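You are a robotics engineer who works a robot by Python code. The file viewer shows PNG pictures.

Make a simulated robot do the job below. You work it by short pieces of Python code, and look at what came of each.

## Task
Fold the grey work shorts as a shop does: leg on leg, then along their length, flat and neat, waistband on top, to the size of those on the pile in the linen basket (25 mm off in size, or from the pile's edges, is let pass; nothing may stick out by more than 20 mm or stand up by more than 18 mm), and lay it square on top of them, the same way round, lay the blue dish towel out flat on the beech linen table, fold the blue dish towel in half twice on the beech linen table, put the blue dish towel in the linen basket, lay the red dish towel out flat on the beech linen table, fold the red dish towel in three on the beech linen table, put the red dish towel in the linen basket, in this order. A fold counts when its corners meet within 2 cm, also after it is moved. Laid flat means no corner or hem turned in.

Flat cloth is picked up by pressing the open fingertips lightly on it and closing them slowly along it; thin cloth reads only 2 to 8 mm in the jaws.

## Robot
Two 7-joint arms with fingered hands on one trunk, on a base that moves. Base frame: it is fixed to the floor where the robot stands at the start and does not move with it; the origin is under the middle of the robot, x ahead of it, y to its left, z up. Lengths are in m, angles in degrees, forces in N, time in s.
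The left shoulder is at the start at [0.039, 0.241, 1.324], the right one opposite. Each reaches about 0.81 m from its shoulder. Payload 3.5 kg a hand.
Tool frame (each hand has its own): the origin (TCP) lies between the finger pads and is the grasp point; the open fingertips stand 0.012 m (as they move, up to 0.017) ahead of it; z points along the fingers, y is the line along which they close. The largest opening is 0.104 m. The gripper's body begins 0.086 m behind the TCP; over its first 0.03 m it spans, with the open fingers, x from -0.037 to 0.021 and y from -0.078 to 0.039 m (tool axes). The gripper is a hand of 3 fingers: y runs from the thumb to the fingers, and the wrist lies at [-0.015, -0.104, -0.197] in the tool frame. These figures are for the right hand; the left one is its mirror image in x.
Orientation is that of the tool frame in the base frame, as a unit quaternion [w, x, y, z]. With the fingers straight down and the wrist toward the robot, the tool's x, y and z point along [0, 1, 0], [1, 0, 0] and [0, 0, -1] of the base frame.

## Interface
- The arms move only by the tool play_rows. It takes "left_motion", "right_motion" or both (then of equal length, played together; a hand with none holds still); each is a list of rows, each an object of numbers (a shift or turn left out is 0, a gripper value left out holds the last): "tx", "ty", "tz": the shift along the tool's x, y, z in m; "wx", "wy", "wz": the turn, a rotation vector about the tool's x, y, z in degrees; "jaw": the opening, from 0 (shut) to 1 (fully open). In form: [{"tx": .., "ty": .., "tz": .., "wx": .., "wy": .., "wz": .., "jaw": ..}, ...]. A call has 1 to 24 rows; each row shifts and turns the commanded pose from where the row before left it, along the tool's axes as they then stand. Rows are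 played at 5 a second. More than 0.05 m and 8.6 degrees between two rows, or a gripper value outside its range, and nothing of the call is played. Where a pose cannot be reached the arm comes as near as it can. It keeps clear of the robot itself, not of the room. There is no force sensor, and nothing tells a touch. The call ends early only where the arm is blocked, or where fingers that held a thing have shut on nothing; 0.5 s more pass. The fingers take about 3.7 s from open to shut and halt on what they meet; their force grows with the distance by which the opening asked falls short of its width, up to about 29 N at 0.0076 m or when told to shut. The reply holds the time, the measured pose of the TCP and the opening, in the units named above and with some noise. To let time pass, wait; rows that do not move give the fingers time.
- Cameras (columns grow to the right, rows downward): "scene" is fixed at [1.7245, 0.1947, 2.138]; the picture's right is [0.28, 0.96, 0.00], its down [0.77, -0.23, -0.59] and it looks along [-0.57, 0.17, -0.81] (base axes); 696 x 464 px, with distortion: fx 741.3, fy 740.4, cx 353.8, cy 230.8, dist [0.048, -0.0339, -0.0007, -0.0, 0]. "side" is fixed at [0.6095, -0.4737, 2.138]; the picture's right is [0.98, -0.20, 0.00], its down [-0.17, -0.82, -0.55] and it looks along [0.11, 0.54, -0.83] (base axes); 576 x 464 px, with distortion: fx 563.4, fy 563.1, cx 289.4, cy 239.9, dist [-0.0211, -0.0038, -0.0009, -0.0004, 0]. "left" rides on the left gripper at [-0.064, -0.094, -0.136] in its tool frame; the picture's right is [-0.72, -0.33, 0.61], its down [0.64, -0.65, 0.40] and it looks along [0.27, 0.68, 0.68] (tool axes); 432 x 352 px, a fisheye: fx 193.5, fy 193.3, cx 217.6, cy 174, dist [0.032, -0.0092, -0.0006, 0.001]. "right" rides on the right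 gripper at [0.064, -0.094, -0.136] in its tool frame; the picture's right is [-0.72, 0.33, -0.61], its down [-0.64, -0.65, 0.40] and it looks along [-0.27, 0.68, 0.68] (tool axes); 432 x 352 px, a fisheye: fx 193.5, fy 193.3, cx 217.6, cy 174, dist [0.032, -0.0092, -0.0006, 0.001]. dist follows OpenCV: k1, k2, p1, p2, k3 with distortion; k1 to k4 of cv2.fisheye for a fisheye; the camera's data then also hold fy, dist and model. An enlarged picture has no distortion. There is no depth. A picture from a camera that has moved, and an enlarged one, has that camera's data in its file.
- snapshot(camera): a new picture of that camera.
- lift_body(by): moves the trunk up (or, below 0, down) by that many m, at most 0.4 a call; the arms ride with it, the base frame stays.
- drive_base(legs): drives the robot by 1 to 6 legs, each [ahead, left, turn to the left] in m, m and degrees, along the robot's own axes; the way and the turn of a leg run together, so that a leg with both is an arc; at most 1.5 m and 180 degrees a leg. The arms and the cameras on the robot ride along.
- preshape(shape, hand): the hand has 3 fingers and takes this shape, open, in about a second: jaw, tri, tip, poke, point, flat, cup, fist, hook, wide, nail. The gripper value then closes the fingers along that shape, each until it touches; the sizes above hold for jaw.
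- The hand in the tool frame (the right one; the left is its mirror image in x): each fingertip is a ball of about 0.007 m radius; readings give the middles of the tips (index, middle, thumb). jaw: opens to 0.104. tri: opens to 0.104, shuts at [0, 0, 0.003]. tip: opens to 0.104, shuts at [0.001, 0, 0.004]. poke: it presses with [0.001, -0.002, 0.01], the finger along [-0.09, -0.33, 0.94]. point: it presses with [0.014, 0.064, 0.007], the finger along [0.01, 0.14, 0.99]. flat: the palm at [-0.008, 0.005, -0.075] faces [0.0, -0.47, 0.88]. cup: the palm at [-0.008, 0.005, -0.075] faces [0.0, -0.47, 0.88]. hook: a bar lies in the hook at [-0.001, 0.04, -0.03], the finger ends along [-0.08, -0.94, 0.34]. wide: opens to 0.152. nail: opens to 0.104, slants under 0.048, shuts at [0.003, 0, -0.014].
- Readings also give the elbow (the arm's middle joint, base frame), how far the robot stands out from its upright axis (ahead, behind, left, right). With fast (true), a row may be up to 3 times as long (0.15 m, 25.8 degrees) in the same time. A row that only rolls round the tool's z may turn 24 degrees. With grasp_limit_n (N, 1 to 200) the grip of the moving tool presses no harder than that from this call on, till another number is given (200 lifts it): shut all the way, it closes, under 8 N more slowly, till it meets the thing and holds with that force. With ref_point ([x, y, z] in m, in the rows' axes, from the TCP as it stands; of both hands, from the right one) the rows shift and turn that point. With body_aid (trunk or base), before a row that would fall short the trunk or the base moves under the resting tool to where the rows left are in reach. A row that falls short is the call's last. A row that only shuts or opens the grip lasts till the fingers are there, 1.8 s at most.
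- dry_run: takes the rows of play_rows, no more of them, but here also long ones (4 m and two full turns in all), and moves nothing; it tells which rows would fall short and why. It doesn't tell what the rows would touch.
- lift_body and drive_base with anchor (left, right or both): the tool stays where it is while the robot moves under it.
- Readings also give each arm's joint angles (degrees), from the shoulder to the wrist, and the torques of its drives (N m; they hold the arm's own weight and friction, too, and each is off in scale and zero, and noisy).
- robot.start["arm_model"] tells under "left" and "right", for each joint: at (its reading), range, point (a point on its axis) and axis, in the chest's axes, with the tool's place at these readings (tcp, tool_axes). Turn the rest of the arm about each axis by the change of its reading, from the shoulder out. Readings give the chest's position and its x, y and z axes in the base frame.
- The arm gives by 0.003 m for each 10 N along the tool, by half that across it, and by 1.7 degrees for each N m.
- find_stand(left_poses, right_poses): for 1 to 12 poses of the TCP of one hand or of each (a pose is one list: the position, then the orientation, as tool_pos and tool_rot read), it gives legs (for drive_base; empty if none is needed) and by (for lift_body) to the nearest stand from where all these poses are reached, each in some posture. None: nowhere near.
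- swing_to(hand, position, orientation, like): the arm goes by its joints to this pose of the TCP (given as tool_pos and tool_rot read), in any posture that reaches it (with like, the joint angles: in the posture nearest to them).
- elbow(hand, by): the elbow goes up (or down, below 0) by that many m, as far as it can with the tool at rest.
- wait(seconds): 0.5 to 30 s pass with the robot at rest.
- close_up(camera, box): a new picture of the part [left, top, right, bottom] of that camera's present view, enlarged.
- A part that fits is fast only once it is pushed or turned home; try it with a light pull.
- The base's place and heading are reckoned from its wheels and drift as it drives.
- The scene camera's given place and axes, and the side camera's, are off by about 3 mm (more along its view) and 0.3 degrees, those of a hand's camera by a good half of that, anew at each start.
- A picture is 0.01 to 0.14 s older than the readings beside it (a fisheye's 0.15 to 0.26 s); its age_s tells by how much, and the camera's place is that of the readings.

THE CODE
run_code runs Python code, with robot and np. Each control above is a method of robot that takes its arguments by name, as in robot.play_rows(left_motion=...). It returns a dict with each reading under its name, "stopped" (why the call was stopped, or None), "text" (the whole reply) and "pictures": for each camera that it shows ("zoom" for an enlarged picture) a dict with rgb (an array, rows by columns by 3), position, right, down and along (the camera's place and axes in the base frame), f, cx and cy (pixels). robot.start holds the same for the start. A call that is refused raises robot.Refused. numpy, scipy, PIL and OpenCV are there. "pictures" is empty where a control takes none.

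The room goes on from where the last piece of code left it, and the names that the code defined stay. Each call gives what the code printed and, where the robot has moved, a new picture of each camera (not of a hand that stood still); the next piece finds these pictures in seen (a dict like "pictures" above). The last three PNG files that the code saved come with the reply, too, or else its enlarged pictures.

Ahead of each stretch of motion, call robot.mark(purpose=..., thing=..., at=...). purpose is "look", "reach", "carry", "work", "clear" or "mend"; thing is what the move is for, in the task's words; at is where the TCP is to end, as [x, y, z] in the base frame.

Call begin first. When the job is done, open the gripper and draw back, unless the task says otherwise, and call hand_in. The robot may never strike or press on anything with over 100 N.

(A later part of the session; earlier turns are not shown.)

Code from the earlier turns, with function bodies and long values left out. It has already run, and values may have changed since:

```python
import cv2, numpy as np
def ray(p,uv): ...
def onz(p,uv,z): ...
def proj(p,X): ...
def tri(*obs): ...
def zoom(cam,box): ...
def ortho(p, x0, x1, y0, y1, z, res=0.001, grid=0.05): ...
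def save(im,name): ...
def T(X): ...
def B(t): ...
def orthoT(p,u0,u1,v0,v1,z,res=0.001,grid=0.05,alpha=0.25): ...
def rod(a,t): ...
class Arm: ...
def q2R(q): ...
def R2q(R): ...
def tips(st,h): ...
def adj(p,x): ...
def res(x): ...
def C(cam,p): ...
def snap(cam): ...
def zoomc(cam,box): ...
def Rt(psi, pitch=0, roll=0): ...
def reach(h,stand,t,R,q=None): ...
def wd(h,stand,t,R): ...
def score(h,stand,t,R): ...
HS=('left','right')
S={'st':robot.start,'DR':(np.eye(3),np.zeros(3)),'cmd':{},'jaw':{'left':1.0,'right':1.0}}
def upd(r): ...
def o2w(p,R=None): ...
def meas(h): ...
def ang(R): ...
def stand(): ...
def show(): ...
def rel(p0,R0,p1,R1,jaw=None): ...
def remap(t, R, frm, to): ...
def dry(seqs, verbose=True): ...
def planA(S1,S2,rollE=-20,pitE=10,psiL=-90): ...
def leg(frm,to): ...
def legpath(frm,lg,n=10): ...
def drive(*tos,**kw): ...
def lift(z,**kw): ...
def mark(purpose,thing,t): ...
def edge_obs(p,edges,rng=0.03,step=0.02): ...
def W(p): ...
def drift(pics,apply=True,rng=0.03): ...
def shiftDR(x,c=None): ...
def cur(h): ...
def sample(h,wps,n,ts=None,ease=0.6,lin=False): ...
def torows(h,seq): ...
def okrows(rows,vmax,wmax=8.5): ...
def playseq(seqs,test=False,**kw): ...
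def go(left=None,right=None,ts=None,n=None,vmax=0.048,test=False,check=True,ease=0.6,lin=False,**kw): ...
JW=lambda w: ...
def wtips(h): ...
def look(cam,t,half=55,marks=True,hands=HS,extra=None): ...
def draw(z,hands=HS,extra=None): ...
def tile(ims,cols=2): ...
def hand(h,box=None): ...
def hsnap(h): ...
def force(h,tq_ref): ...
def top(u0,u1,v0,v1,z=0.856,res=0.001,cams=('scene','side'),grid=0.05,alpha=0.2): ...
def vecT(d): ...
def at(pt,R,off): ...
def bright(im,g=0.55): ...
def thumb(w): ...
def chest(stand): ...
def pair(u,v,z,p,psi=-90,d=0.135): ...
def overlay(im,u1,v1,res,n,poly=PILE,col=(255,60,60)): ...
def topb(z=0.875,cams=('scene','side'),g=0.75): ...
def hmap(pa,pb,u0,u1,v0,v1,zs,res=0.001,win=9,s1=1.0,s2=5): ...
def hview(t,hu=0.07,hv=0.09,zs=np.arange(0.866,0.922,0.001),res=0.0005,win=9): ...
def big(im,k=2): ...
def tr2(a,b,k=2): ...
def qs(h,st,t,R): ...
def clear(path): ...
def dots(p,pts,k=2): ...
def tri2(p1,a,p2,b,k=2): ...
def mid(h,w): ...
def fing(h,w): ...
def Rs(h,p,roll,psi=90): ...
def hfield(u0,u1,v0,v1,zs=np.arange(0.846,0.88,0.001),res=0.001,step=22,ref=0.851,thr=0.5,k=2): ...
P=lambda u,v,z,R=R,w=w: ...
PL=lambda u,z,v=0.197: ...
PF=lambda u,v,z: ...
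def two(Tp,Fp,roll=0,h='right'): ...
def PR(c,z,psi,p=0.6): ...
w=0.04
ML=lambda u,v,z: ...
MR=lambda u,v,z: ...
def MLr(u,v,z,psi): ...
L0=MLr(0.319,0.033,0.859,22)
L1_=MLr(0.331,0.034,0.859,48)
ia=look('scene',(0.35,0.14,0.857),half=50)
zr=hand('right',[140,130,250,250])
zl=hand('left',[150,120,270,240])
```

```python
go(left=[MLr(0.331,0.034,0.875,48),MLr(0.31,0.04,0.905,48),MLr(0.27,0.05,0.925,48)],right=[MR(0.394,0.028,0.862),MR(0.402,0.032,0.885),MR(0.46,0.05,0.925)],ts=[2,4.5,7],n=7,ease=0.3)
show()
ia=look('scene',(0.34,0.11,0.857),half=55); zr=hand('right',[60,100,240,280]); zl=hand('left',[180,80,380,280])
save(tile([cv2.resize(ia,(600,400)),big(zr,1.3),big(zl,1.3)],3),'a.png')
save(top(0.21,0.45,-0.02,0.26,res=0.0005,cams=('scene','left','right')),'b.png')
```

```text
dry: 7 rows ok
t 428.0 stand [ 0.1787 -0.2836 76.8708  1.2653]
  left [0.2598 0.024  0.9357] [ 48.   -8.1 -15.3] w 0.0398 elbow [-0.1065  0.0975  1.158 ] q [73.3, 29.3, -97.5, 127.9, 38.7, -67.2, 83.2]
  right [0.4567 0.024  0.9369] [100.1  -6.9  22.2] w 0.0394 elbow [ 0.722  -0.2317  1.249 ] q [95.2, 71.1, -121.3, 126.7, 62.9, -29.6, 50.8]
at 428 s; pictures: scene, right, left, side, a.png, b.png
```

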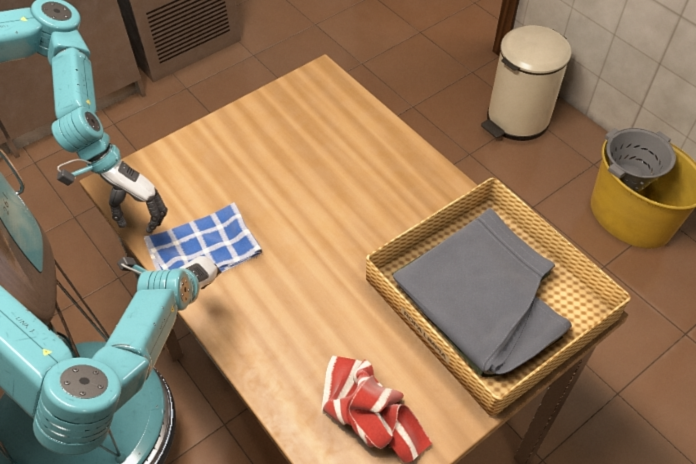

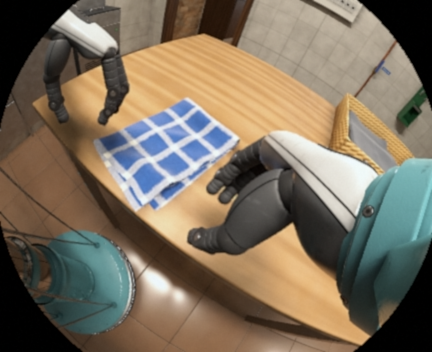

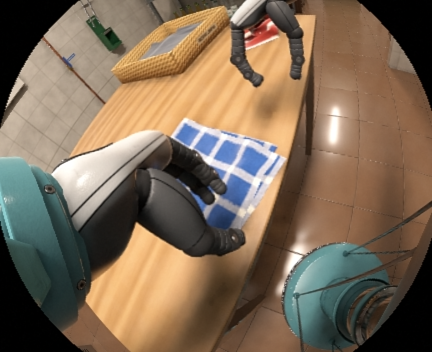

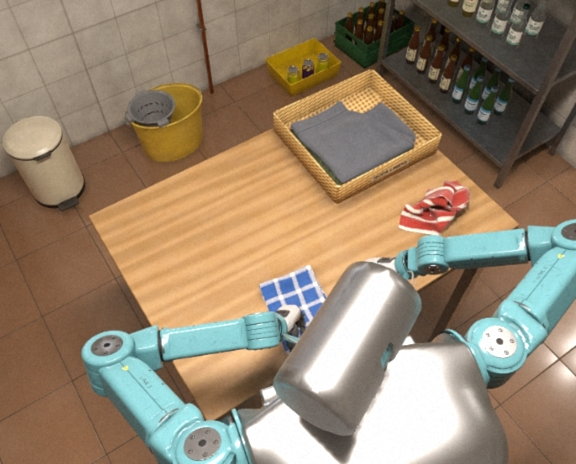

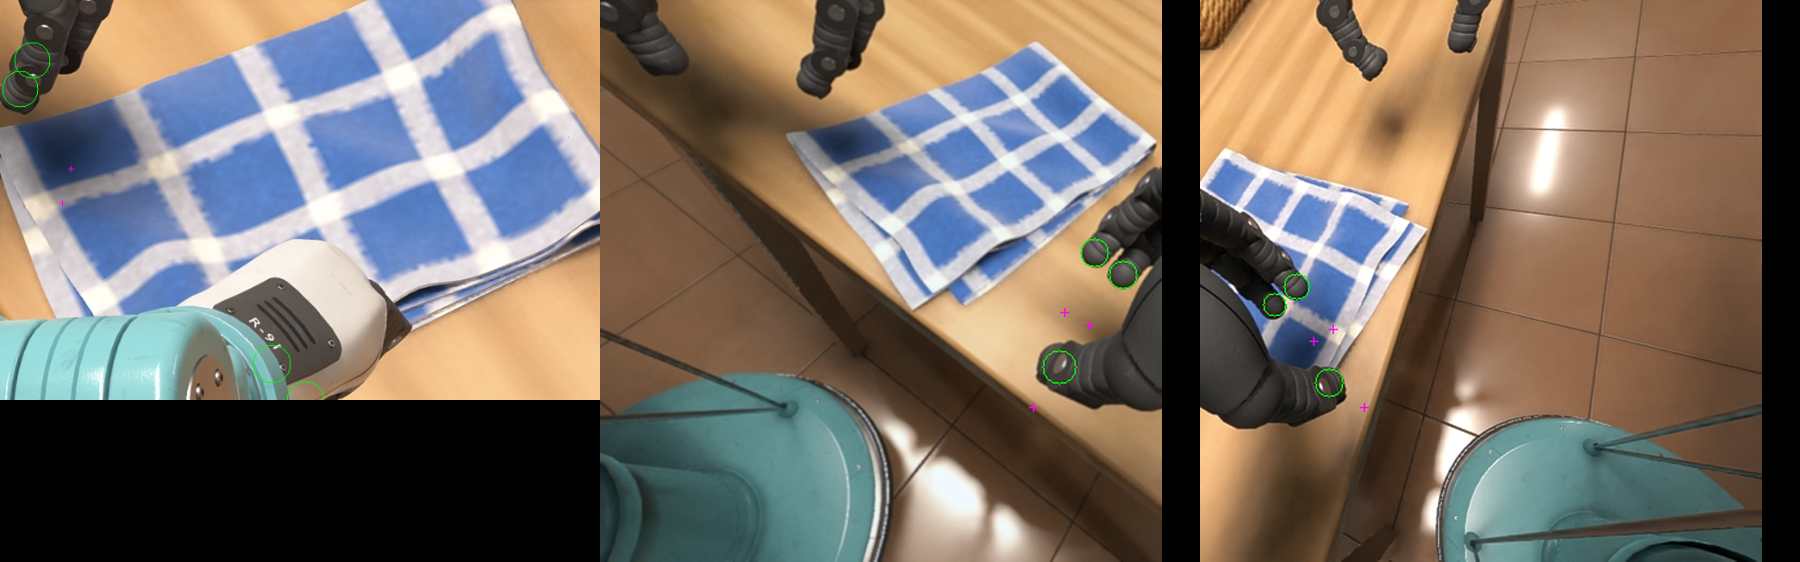

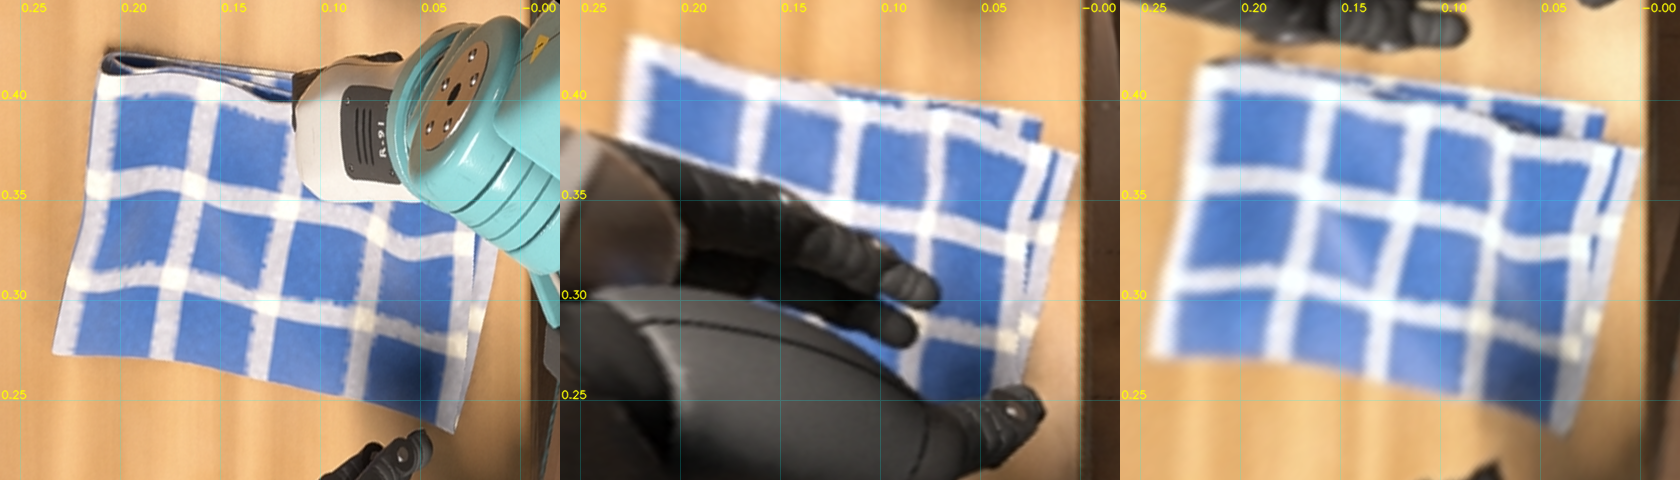

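```python
print(clear([(0.31,-0.39,90)]))
for zc in (1.266,1.20,1.15):
    print('chest',zc)
    for nm,st,pts in (('rake',(0.31,-0.39,90,zc),[(0.0,0.842,30,27)]),('lift',(0.31,-0.39,90,zc),[(0.05,0.95,30,26),(0.12,1.0,26,25)]),('top',(0.31,-0.28,90,zc),[(0.22,1.005,22,24)]),('end',(0.31,-0.28,90,zc),[(0.385,0.876,6,22),(0.41,0.885,24,22)])):
        for v,z,p,r in pts:
            print(' ',nm,v,z,[qs(h,st,np.array([u,v,z]),Rs(h,p,r))[1:] for h,u in (('left',0.27),('right',0.365))],qs('right',st,np.array([0.365,v,z]),Rs('right',p,r))[0])
```

```text
[([-0.09, -0.14, 13.13], np.float64(0.281), np.float64(-0.28), np.float64(0.18))]
chest 1.266
  rake 0.0 0.842 [(0.0001, 0.379), (0.0001, 0.375)] [-18, 7, -22, 111, -3, -16, 25]
  lift 0.05 0.95 [(0.0, 0.32), (0.0, 0.316)] [-7, 6, -22, 126, -1, -42, 25]
  lift 0.12 1.0 [(0.0002, 0.343), (0.0002, 0.338)] [13, 3, -20, 121, 4, -59, 27]
  top 0.22 1.005 [(0.0, 0.334), (0.0, 0.329)] [14, 3, -21, 123, 4, -67, 28]
  end 0.385 0.876 [(0.0, 0.55), (0.0, 0.547)] [46, -4, -16, 52, 17, -46, 18]
  end 0.41 0.885 [(0.0, 0.548), (0.0, 0.545)] [42, -2, -20, 53, 15, -24, 16]
chest 1.2
  rake 0.0 0.842 [(0.0, 0.315), (0.0, 0.31)] [-19, 7, -23, 127, -4, -28, 25]
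  lift 0.05 0.95 [(0.0002, 0.267), (0.0001, 0.261)] [-1, 5, -24, 138, -3, -57, 27]
  lift 0.12 1.0 [(0.0, 0.303), (0.0, 0.299)] [22, 3, -22, 130, 4, -74, 30]
  top 0.22 1.005 [(0.0, 0.297), (0.0, 0.292)] [24, 2, -22, 131, 4, -82, 31]
  end 0.385 0.876 [(0.0002, 0.511), (0.0001, 0.508)] [47, -3, -16, 70, 14, -61, 23]
  end 0.41 0.885 [(0.0, 0.505), (0.0, 0.502)] [41, -2, -18, 73, 11, -40, 20]
chest 1.15
  rake 0.0 0.842 [(0.0, 0.268), (0.0, 0.263)] [-18, 7, -24, 138, -6, -38, 25]
  lift 0.05 0.95 [(0.0175, 0.232), (0.0236, 0.225)] [9, 2, -25, 141, -3, -67, 27]
  lift 0.12 1.0 [(0.0001, 0.281), (0.0001, 0.276)] [31, 2, -22, 135, 5, -86, 33]
  top 0.22 1.005 [(0.0, 0.278), (0.0, 0.273)] [35, 1, -23, 136, 5, -95, 34]
  end 0.385 0.876 [(0.0, 0.486), (0.0, 0.483)] [50, -2, -16, 80, 14, -71, 25]
  end 0.41 0.885 [(0.0, 0.477), (0.0, 0.473)] [44, -1, -17, 83, 10, -51, 22]
at 428 s; pictures: none, as the robot has not moved
```

```python
mark('mend','blue dish towel',(0.365,-0.01,0.87))
drive((0.31,-0.39,90))
show()
drift([hsnap('left'),hsnap('right')])
show()
ia=look('scene',meas('right')[0],half=45); ib=look('scene',meas('left')[0],half=45)
save(tile([ia,ib]),'a.png')
save(top(0.21,0.45,-0.02,0.26,res=0.0005,cams=('scene','left','right')),'b.png')
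```

```text
t 429.7 stand [ 0.3103 -0.3876 90.1708  1.2653]
  left [ 0.3226 -0.0711  0.9354] [ 60.9  -8.1 -15.2] w 0.0398 elbow [-0.0505 -0.0814  1.158 ] q [73.3, 29.2, -97.5, 127.8, 38.8, -67.2, 83.1]
  right [ 0.5141 -0.0279  0.9368] [113.1  -6.9  22.2] w 0.0394 elbow [ 0.8292 -0.2172  1.249 ] q [95.1, 71.0, -121.2, 126.7, 62.7, -29.7, 50.9]
drift [0.0054 0.0007] 0.6436991538817869 n 98 inl [(0.0, 23), (0.9955, 0), (-0.003, 71), (0.6935, 0)]
t 429.7 stand [ 0.3157 -0.387  90.8145  1.2653]
  left [ 0.3245 -0.0703  0.9354] [ 61.6  -8.1 -15.2] w 0.0398 elbow [-0.0485 -0.0848  1.158 ] q [73.3, 29.2, -97.5, 127.8, 38.8, -67.2, 83.1]
  right [ 0.5154 -0.0249  0.9368] [113.7  -6.9  22.2] w 0.0394 elbow [ 0.8327 -0.2107  1.249 ] q [95.1, 71.0, -121.2, 126.7, 62.7, -29.7, 50.9]
at 430 s; pictures: scene, right, left, side, a.png, b.png
```

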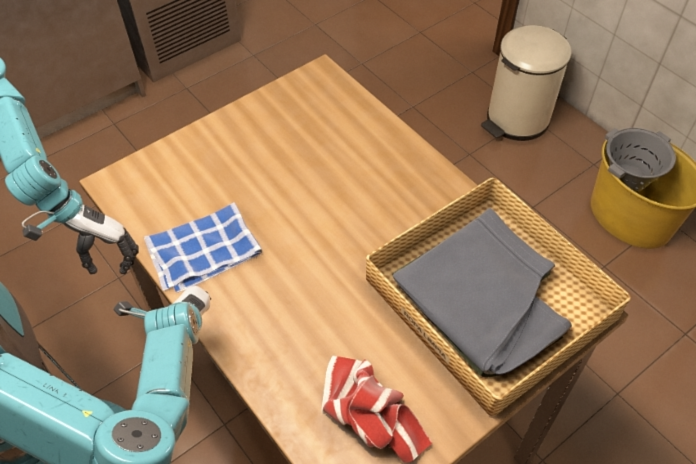

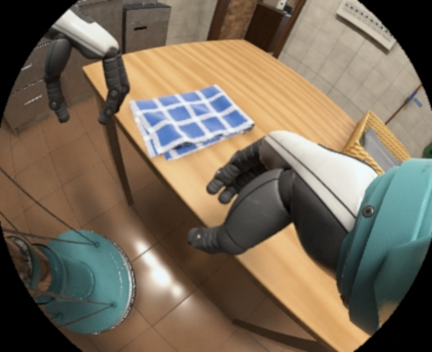

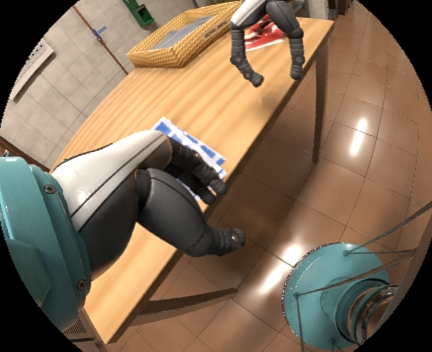

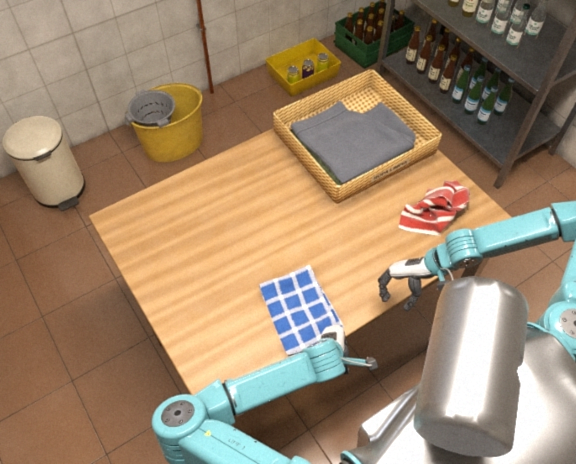

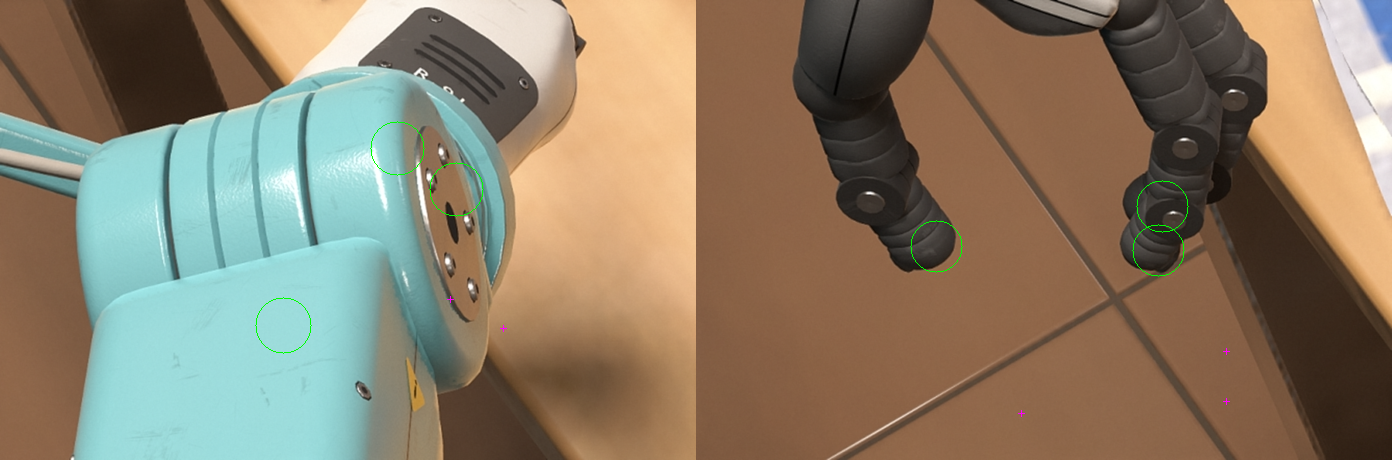

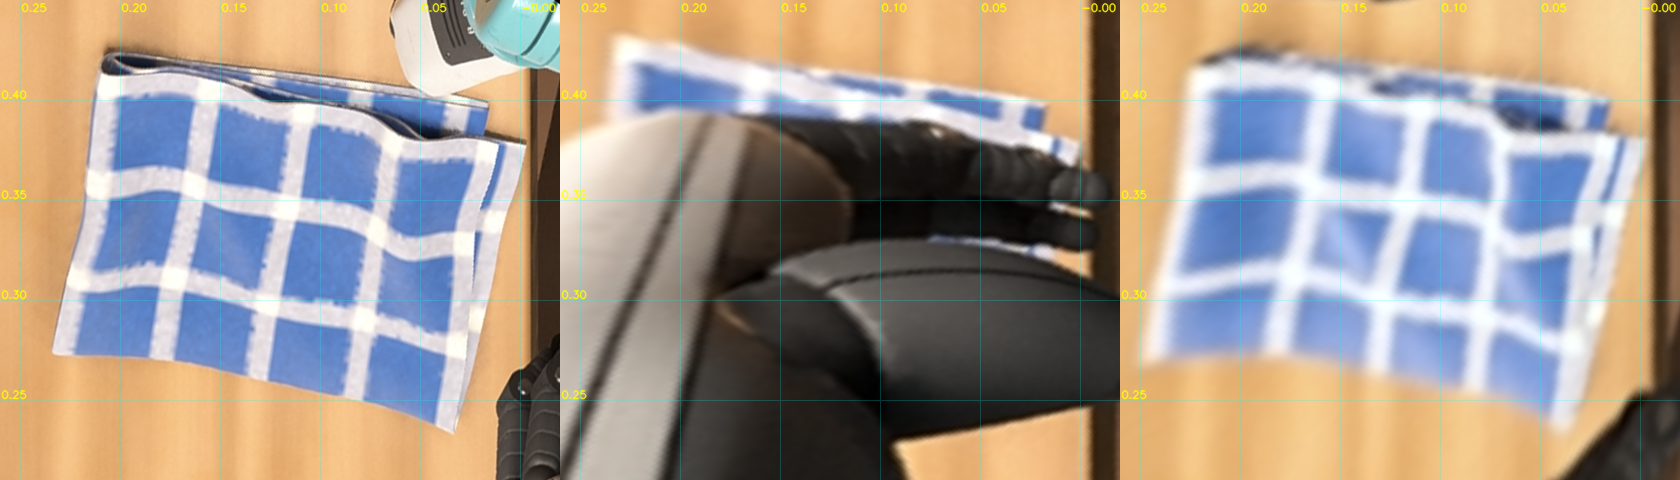

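```python
def MF(h,u,v,z,w=0.075,p=30,r=27):
    R_=Rs(h,p,r); return (at((u,v,z),R_,mid(h,w))[0],R_,JW(w))
def TH_(h,u,v,z,w,p=30,r=27,psi=90):
    R_=Rs(h,p,r,psi); return (at((u,v,z),R_,thumb(w))[0],R_,JW(w))
S['cmd']={}
mark('mend','blue dish towel',MF('right',0.366,0.022,0.8595)[0])
go(left=[MF('left',0.272,0.045,0.915),MF('left',0.268,0.056,0.873)],right=[MF('right',0.385,0.04,0.915),MF('right',0.364,0.045,0.873)],ts=[7,10],ease=0.4)
show(); print(T(wtips('left'))); print(T(wtips('right')))
ia=look('scene',(0.32,0.02,0.857),half=50); zr=hand('right',[110,110,270,290]); zl=hand('left',[160,110,320,290])
save(tile([cv2.resize(ia,(600,400)),big(zr,1.3),big(zl,1.3)],3),'a.png')
```

```text
dry: 10 rows ok
t 432.2 stand [ 0.3161 -0.3873 90.8145  1.2649]
  left [0.2758 0.0133 0.8578] [ 90.2  29.9 -27. ] w 0.0753 elbow [-0.0857 -0.1979  1.051 ] q [39.9, 37.5, -96.4, 112.2, -45.1, -60.2, 122.5]
  right [0.3558 0.0021 0.8578] [89.9 30.  27.2] w 0.078 elbow [ 0.7191 -0.189   1.053 ] q [40.3, 38.0, -99.3, 113.9, -46.5, -63.8, 124.1]
[[ 0.2824  0.0517  0.8794]
 [ 0.268   0.0561  0.8725]
 [ 0.2771 -0.0242  0.833 ]]
[[ 0.3483  0.0416  0.8796]
 [ 0.364   0.0455  0.8734]
 [ 0.354  -0.036   0.8326]]
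at 432 s; pictures: scene, right, left, side, a.png
```

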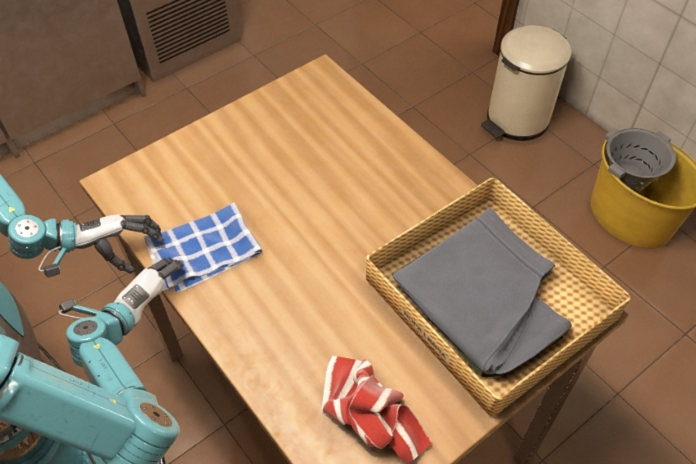

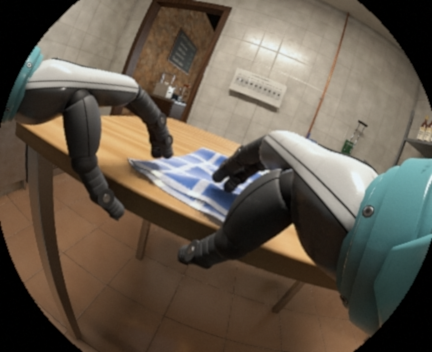

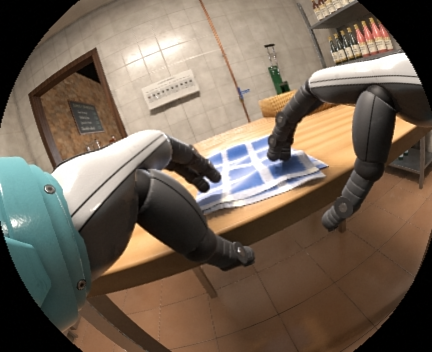

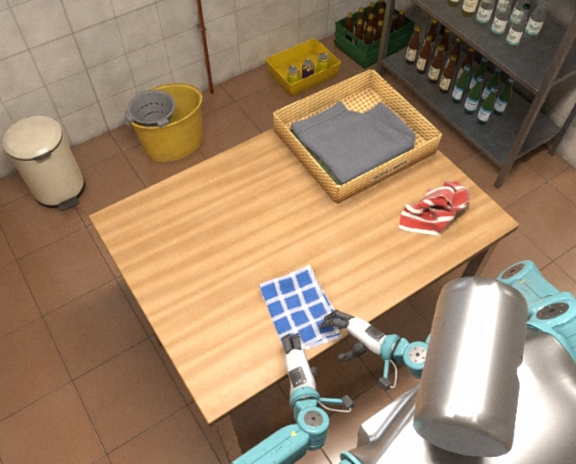

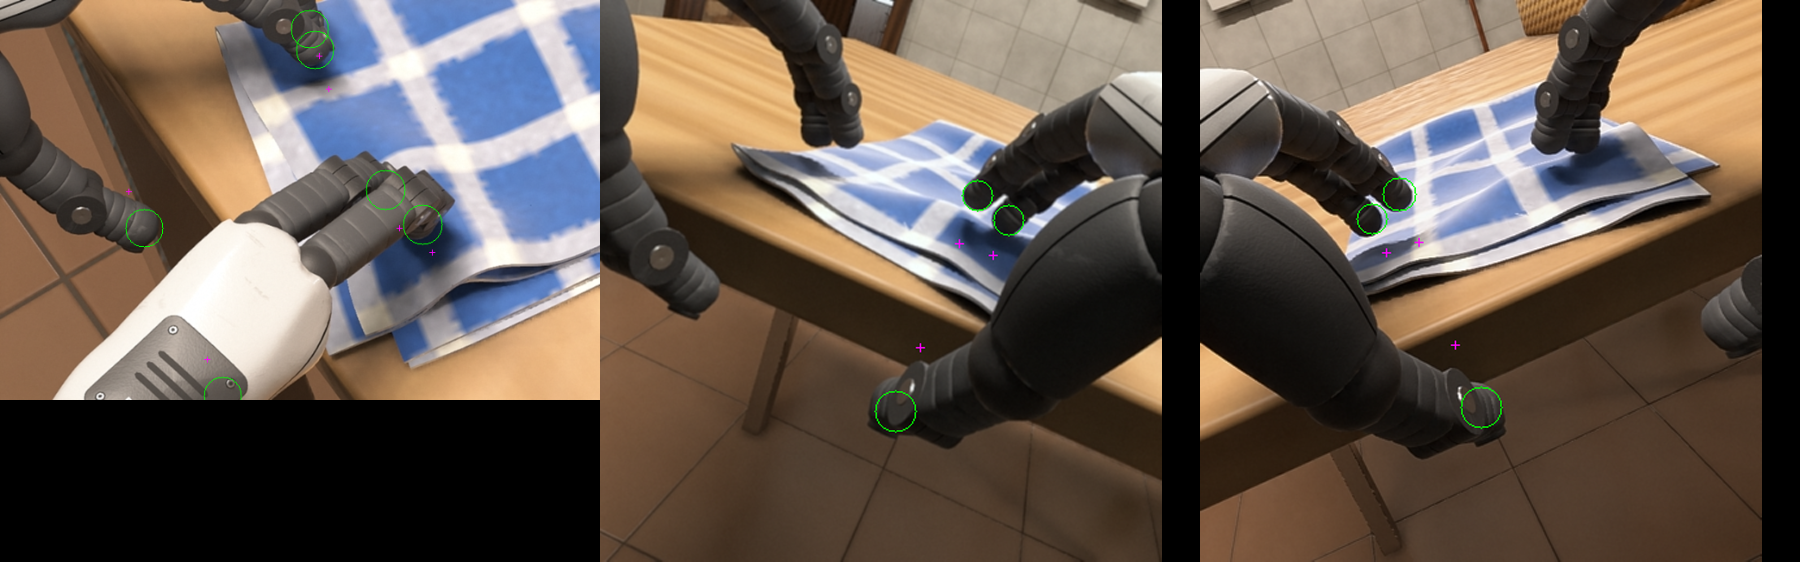

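```python
zl_=0.860
go(left=[MF('left',0.268,0.056,zl_),MF('left',0.268,0.056,zl_),MF('left',0.270,0.024,zl_),MF('left',0.270,0.024,zl_),MF('left',0.270,0.024,0.877)],
   right=[MF('right',0.364,0.045,zl_),MF('right',0.364,0.045,zl_),MF('right',0.364,0.022,zl_),MF('right',0.364,0.022,zl_),MF('right',0.364,0.024,0.877)],ts=[2,3,8,9,11],n=11,lin=True,ease=0)
show(); print(T(wtips('left'))); print(T(wtips('right')))
ia=look('side',(0.32,0.01,0.857),half=40); zr=hand('right',[110,130,260,280]); zl=hand('left',[180,130,330,280])
save(tile([ia,big(zr,1.3),big(zl,1.3)],3),'a.png')
save(top(0.21,0.43,-0.04,0.12,res=0.0005,z=0.854,cams=('scene','side','left'),grid=0.02),'b.png')
```

```text
dry: 11 rows ok
t 434.7 stand [ 0.3161 -0.3873 90.8145  1.2658]
  left [ 0.2773 -0.0192  0.8624] [ 90.2  29.9 -27. ] w 0.0753 elbow [-0.0886 -0.2075  1.048 ] q [37.7, 38.2, -98.9, 116.6, -47.8, -64.9, 121.5]
  right [ 0.3563 -0.0187  0.8613] [89.9 29.9 27.2] w 0.0772 elbow [ 0.7222 -0.1962  1.051 ] q [38.7, 38.7, -100.6, 116.8, -48.2, -66.5, 123.2]
[[ 0.2839  0.0191  0.884 ]
 [ 0.2696  0.0235  0.8771]
 [ 0.2787 -0.0568  0.8376]]
[[ 0.3488  0.0208  0.8831]
 [ 0.365   0.0232  0.8754]
 [ 0.3545 -0.0569  0.8362]]
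at 435 s; pictures: scene, right, left, side, a.png, b.png
```

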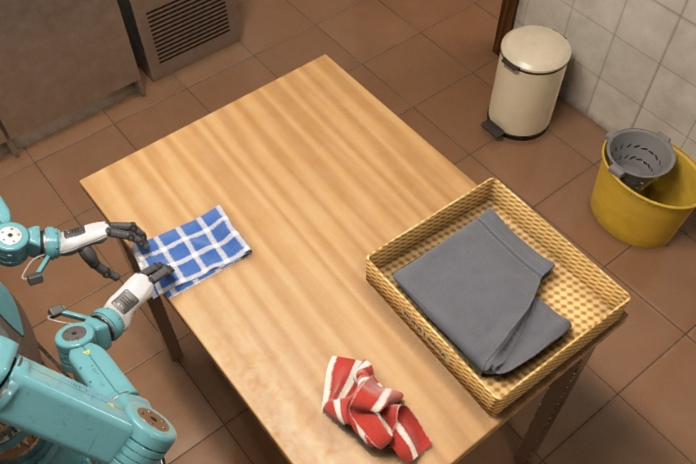

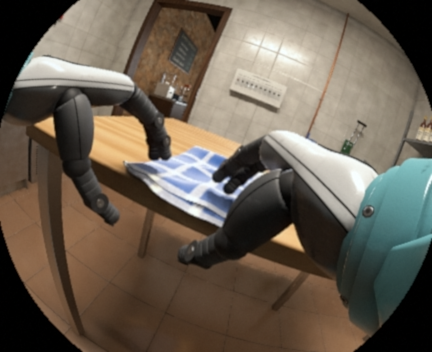

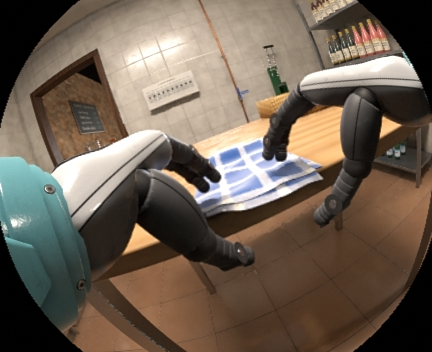

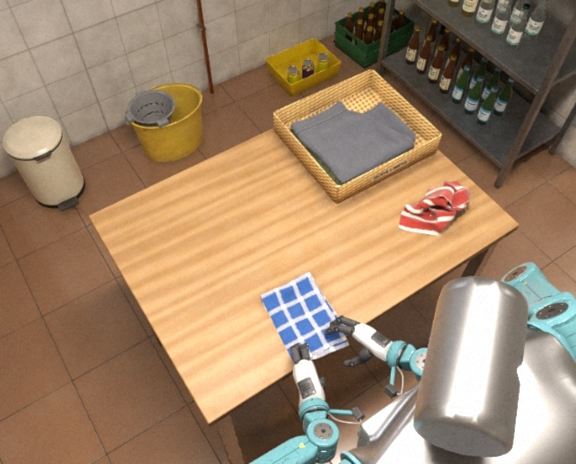

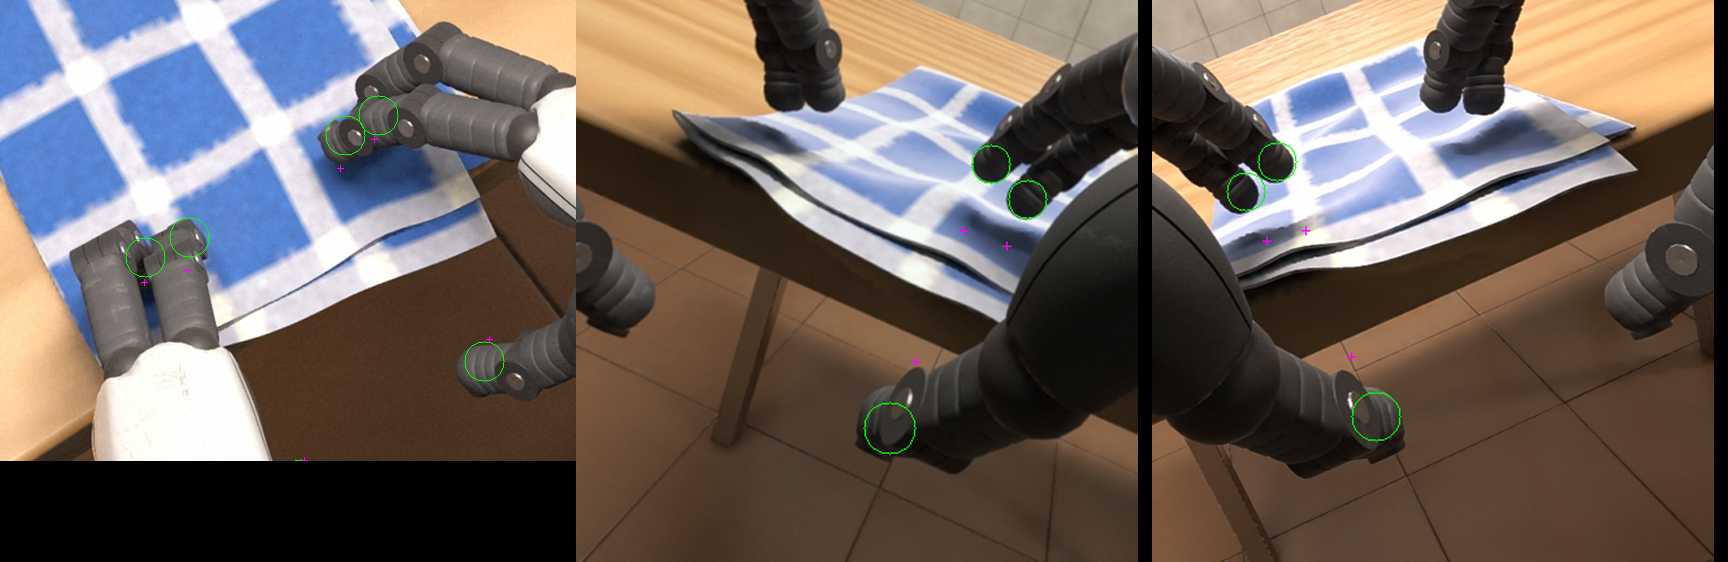

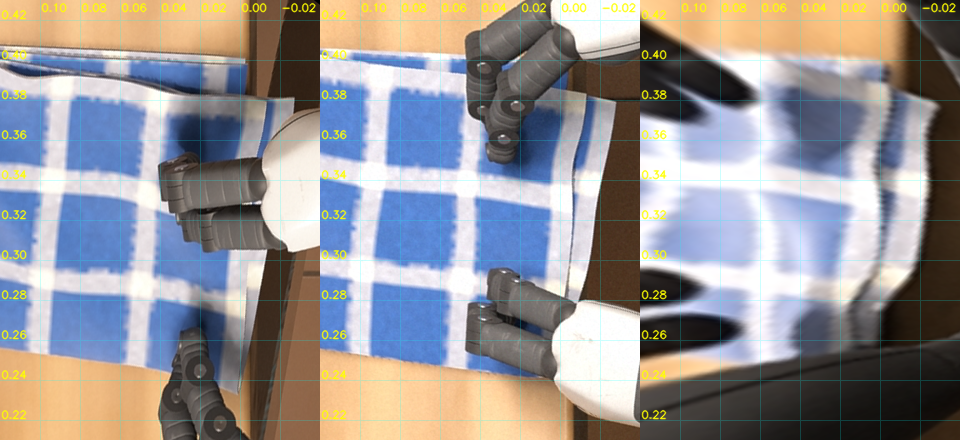

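```python
h='right'
mark('mend','blue dish towel',TH_(h,0.36,0.008,0.868,0.0)[0])
go(right=[TH_(h,0.359,-0.019,0.838,0.062),TH_(h,0.36,-0.014,0.855,0.048),TH_(h,0.36,-0.011,0.864,0.040),TH_(h,0.36,-0.002,0.869,0.028),TH_(h,0.36,0.008,0.8685,0.014)],ts=[3,6,7.5,9.5,12],n=12,ease=0.2)
show(); print(T(wtips('right')))
ia=look('side',(0.35,0.01,0.865),half=30); zr=hand('right',[140,150,260,270]); zl=draw(W(zoom('left',[240,110,360,230])),('right',))
save(tile([ia,big(zr,1.3),big(zl,1.3)],3),'a.png')
```

```text
dry: 12 rows ok
t 437.6 stand [ 0.3161 -0.3873 90.8145  1.2648]
  left [ 0.2775 -0.0193  0.8619] [ 90.2  29.9 -27. ] w 0.0753 elbow [-0.0896 -0.2072  1.047 ] q [37.8, 38.2, -98.9, 116.7, -47.7, -65.0, 121.3]
  right [0.3611 0.0188 0.8776] [89.9 29.9 27.2] w 0.0152 elbow [ 0.7268 -0.1808  1.065 ] q [43.3, 39.8, -98.0, 116.5, -42.3, -62.7, 122.1]
[[0.3545 0.0303 0.8841]
 [0.3689 0.0342 0.8781]
 [0.3595 0.0085 0.8687]]
at 438 s; pictures: scene, right, side, a.png
```

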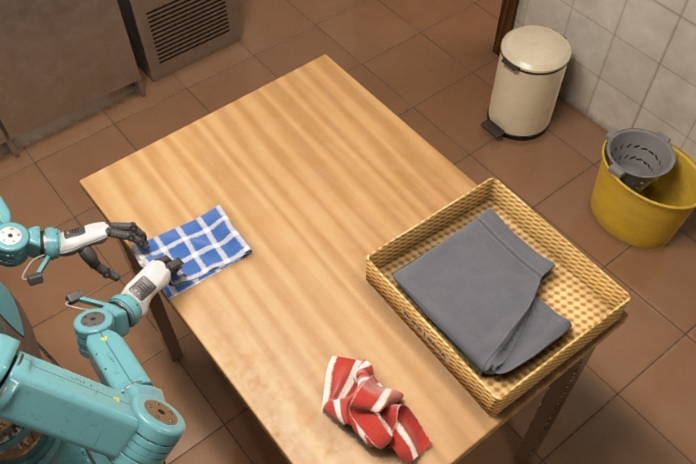

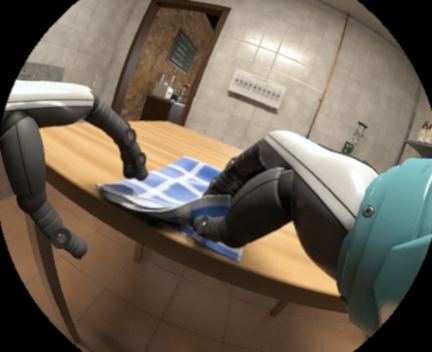

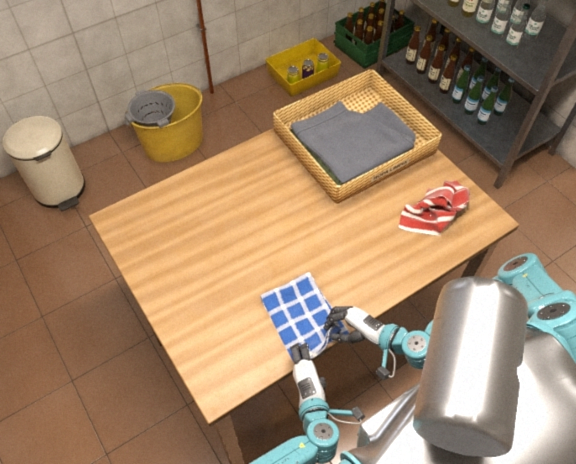

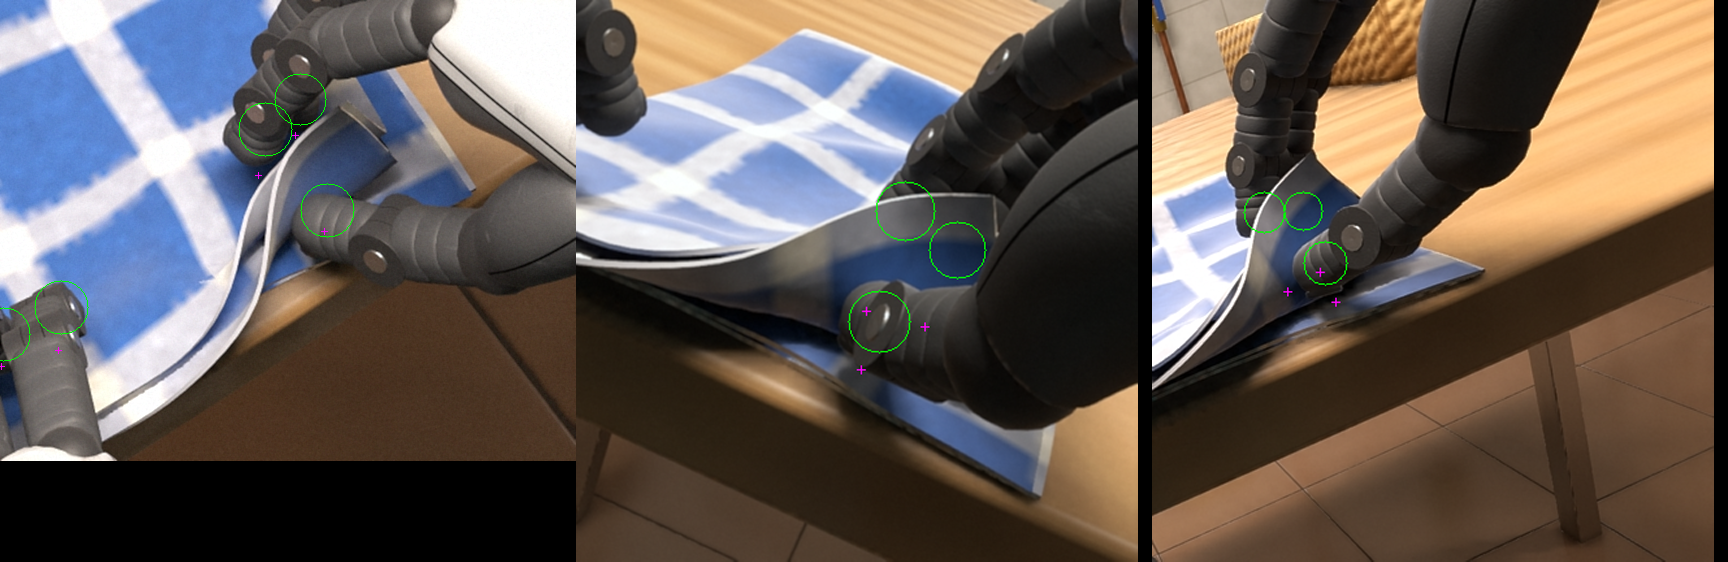

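```python
t=(0.365,0.018,0.882)
ia=look('scene',t,half=22,marks=False); ib=look('side',t,half=16,marks=False); zl=W(zoom('left',[255,135,305,195])); zr=W(zoom('right',[175,175,245,235]))
save(tile([ia,ib,big(zl['rgb'],1.05),big(zr['rgb'],1.05)],2),'a.png')
```

```text
at 438 s; pictures: a.png
```

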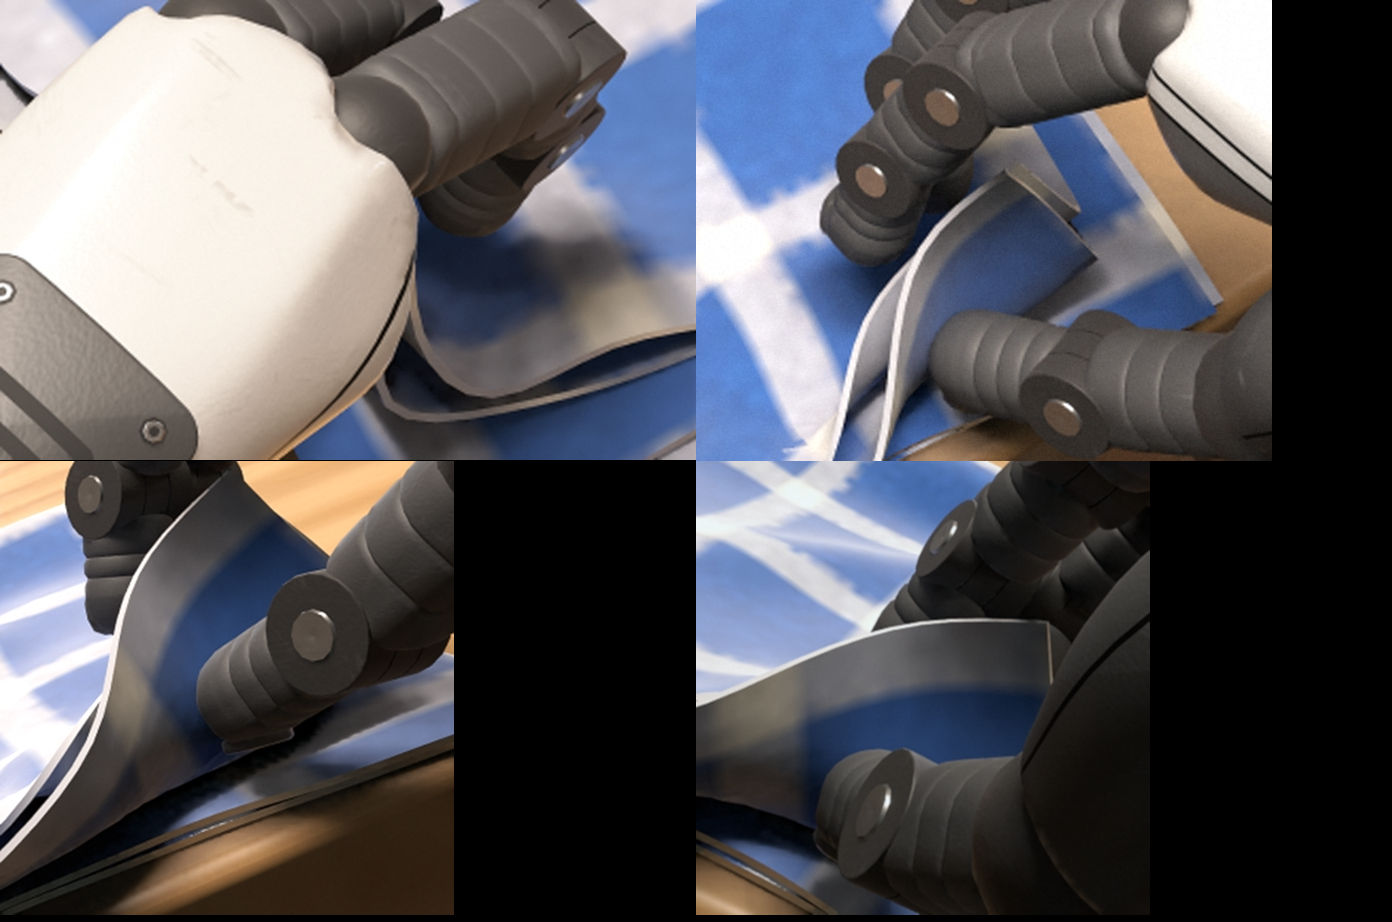

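```python
Rr=Rs('right',30,27)
tc=cur('right')[0]+np.array([0,0.0,0.0])
go(right=[(tc,Rr,0.0)],n=1,grasp_limit_n=10)
go(right=[(tc,Rr,0.0)],n=2)
print(S['st']['right_width'])
go(right=[(tc+np.array([0.002,0.001,0.02]),Rr,0.0),(tc+np.array([0.006,0.012,0.055]),Rr,0.0)],n=5)
show(); print(T(wtips('right')))
ia=look('side',(0.32,0.02,0.885),half=45); zr=hand('right',[70,150,260,300]); zl=draw(W(zoom('left',[170,70,360,250])),HS)
save(tile([ia,big(zr,1.3),big(zl,1.3)],3),'a.png')
```

```text
dry: 1 rows ok
dry: 2 rows ok
0.0
dry: 5 rows ok
t 441.4 stand [ 0.3161 -0.3873 90.8145  1.2649]
  left [ 0.2775 -0.0193  0.8618] [ 90.2  29.9 -27. ] w 0.0753 elbow [-0.0886 -0.2075  1.047 ] q [37.8, 38.2, -98.9, 116.7, -47.7, -65.0, 121.3]
  right [0.3676 0.0307 0.9322] [89.9 29.9 27.2] w 0.0 elbow [ 0.742  -0.1687  1.089 ] q [48.9, 43.4, -95.6, 125.7, -33.1, -64.8, 115.7]
[[0.3582 0.0334 0.9331]
 [0.3761 0.0373 0.9279]
 [0.3643 0.0248 0.924 ]]
at 441 s; pictures: scene, right, side, a.png
```

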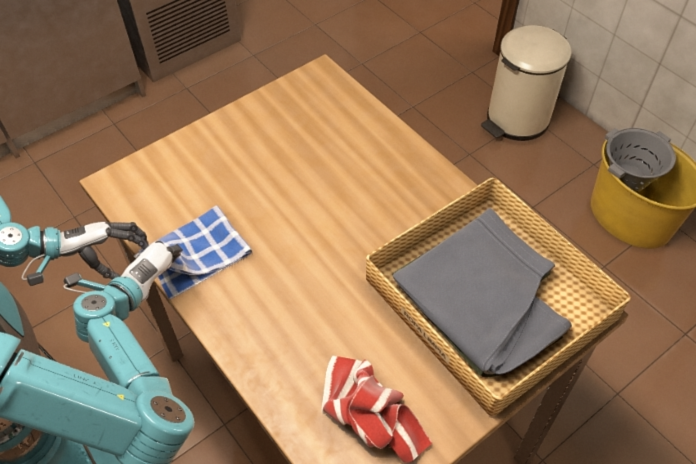

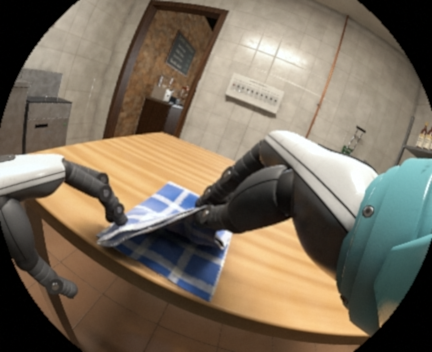

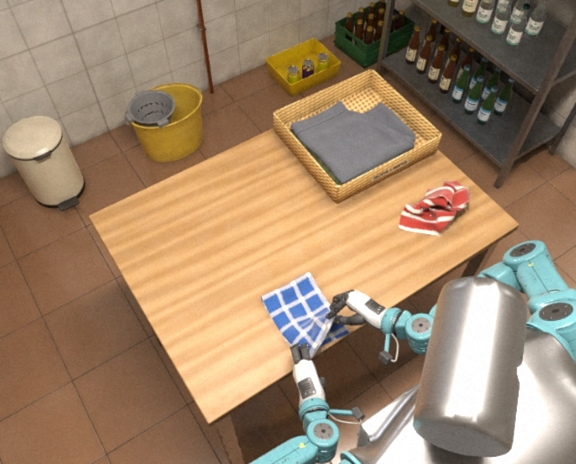

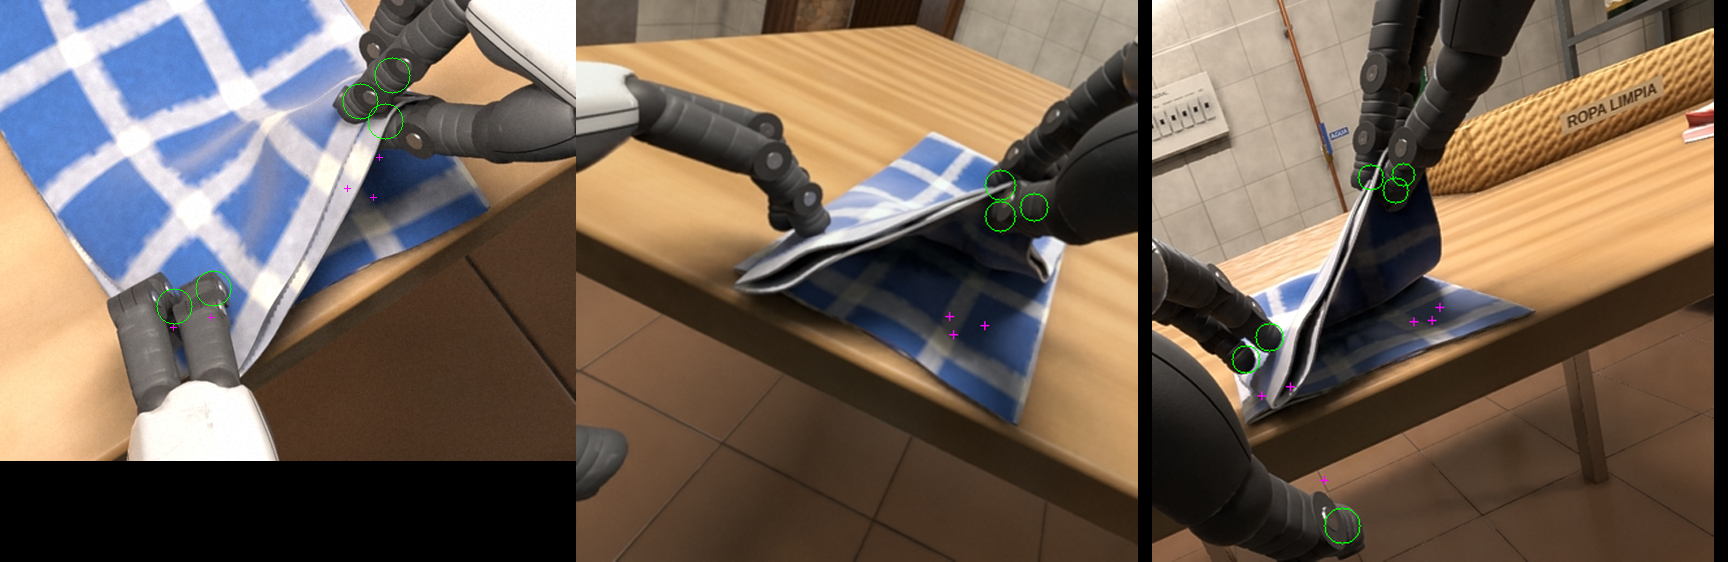

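```python
zl=W(zoom('left',[175,160,255,240])); zr=W(zoom('right',[80,205,160,275])); ib=look('side',(0.275,0.0,0.865),half=22,marks=False); ia=look('scene',(0.275,0.0,0.865),half=26,marks=False)
save(tile([big(zl['rgb'],1.5),big(zr['rgb'],1.5),ia,ib],2),'a.png')
print(zl['rgb'].shape,zr['rgb'].shape)
```

```text
(432, 432, 3) (432, 432, 3)
at 441 s; pictures: a.png
```

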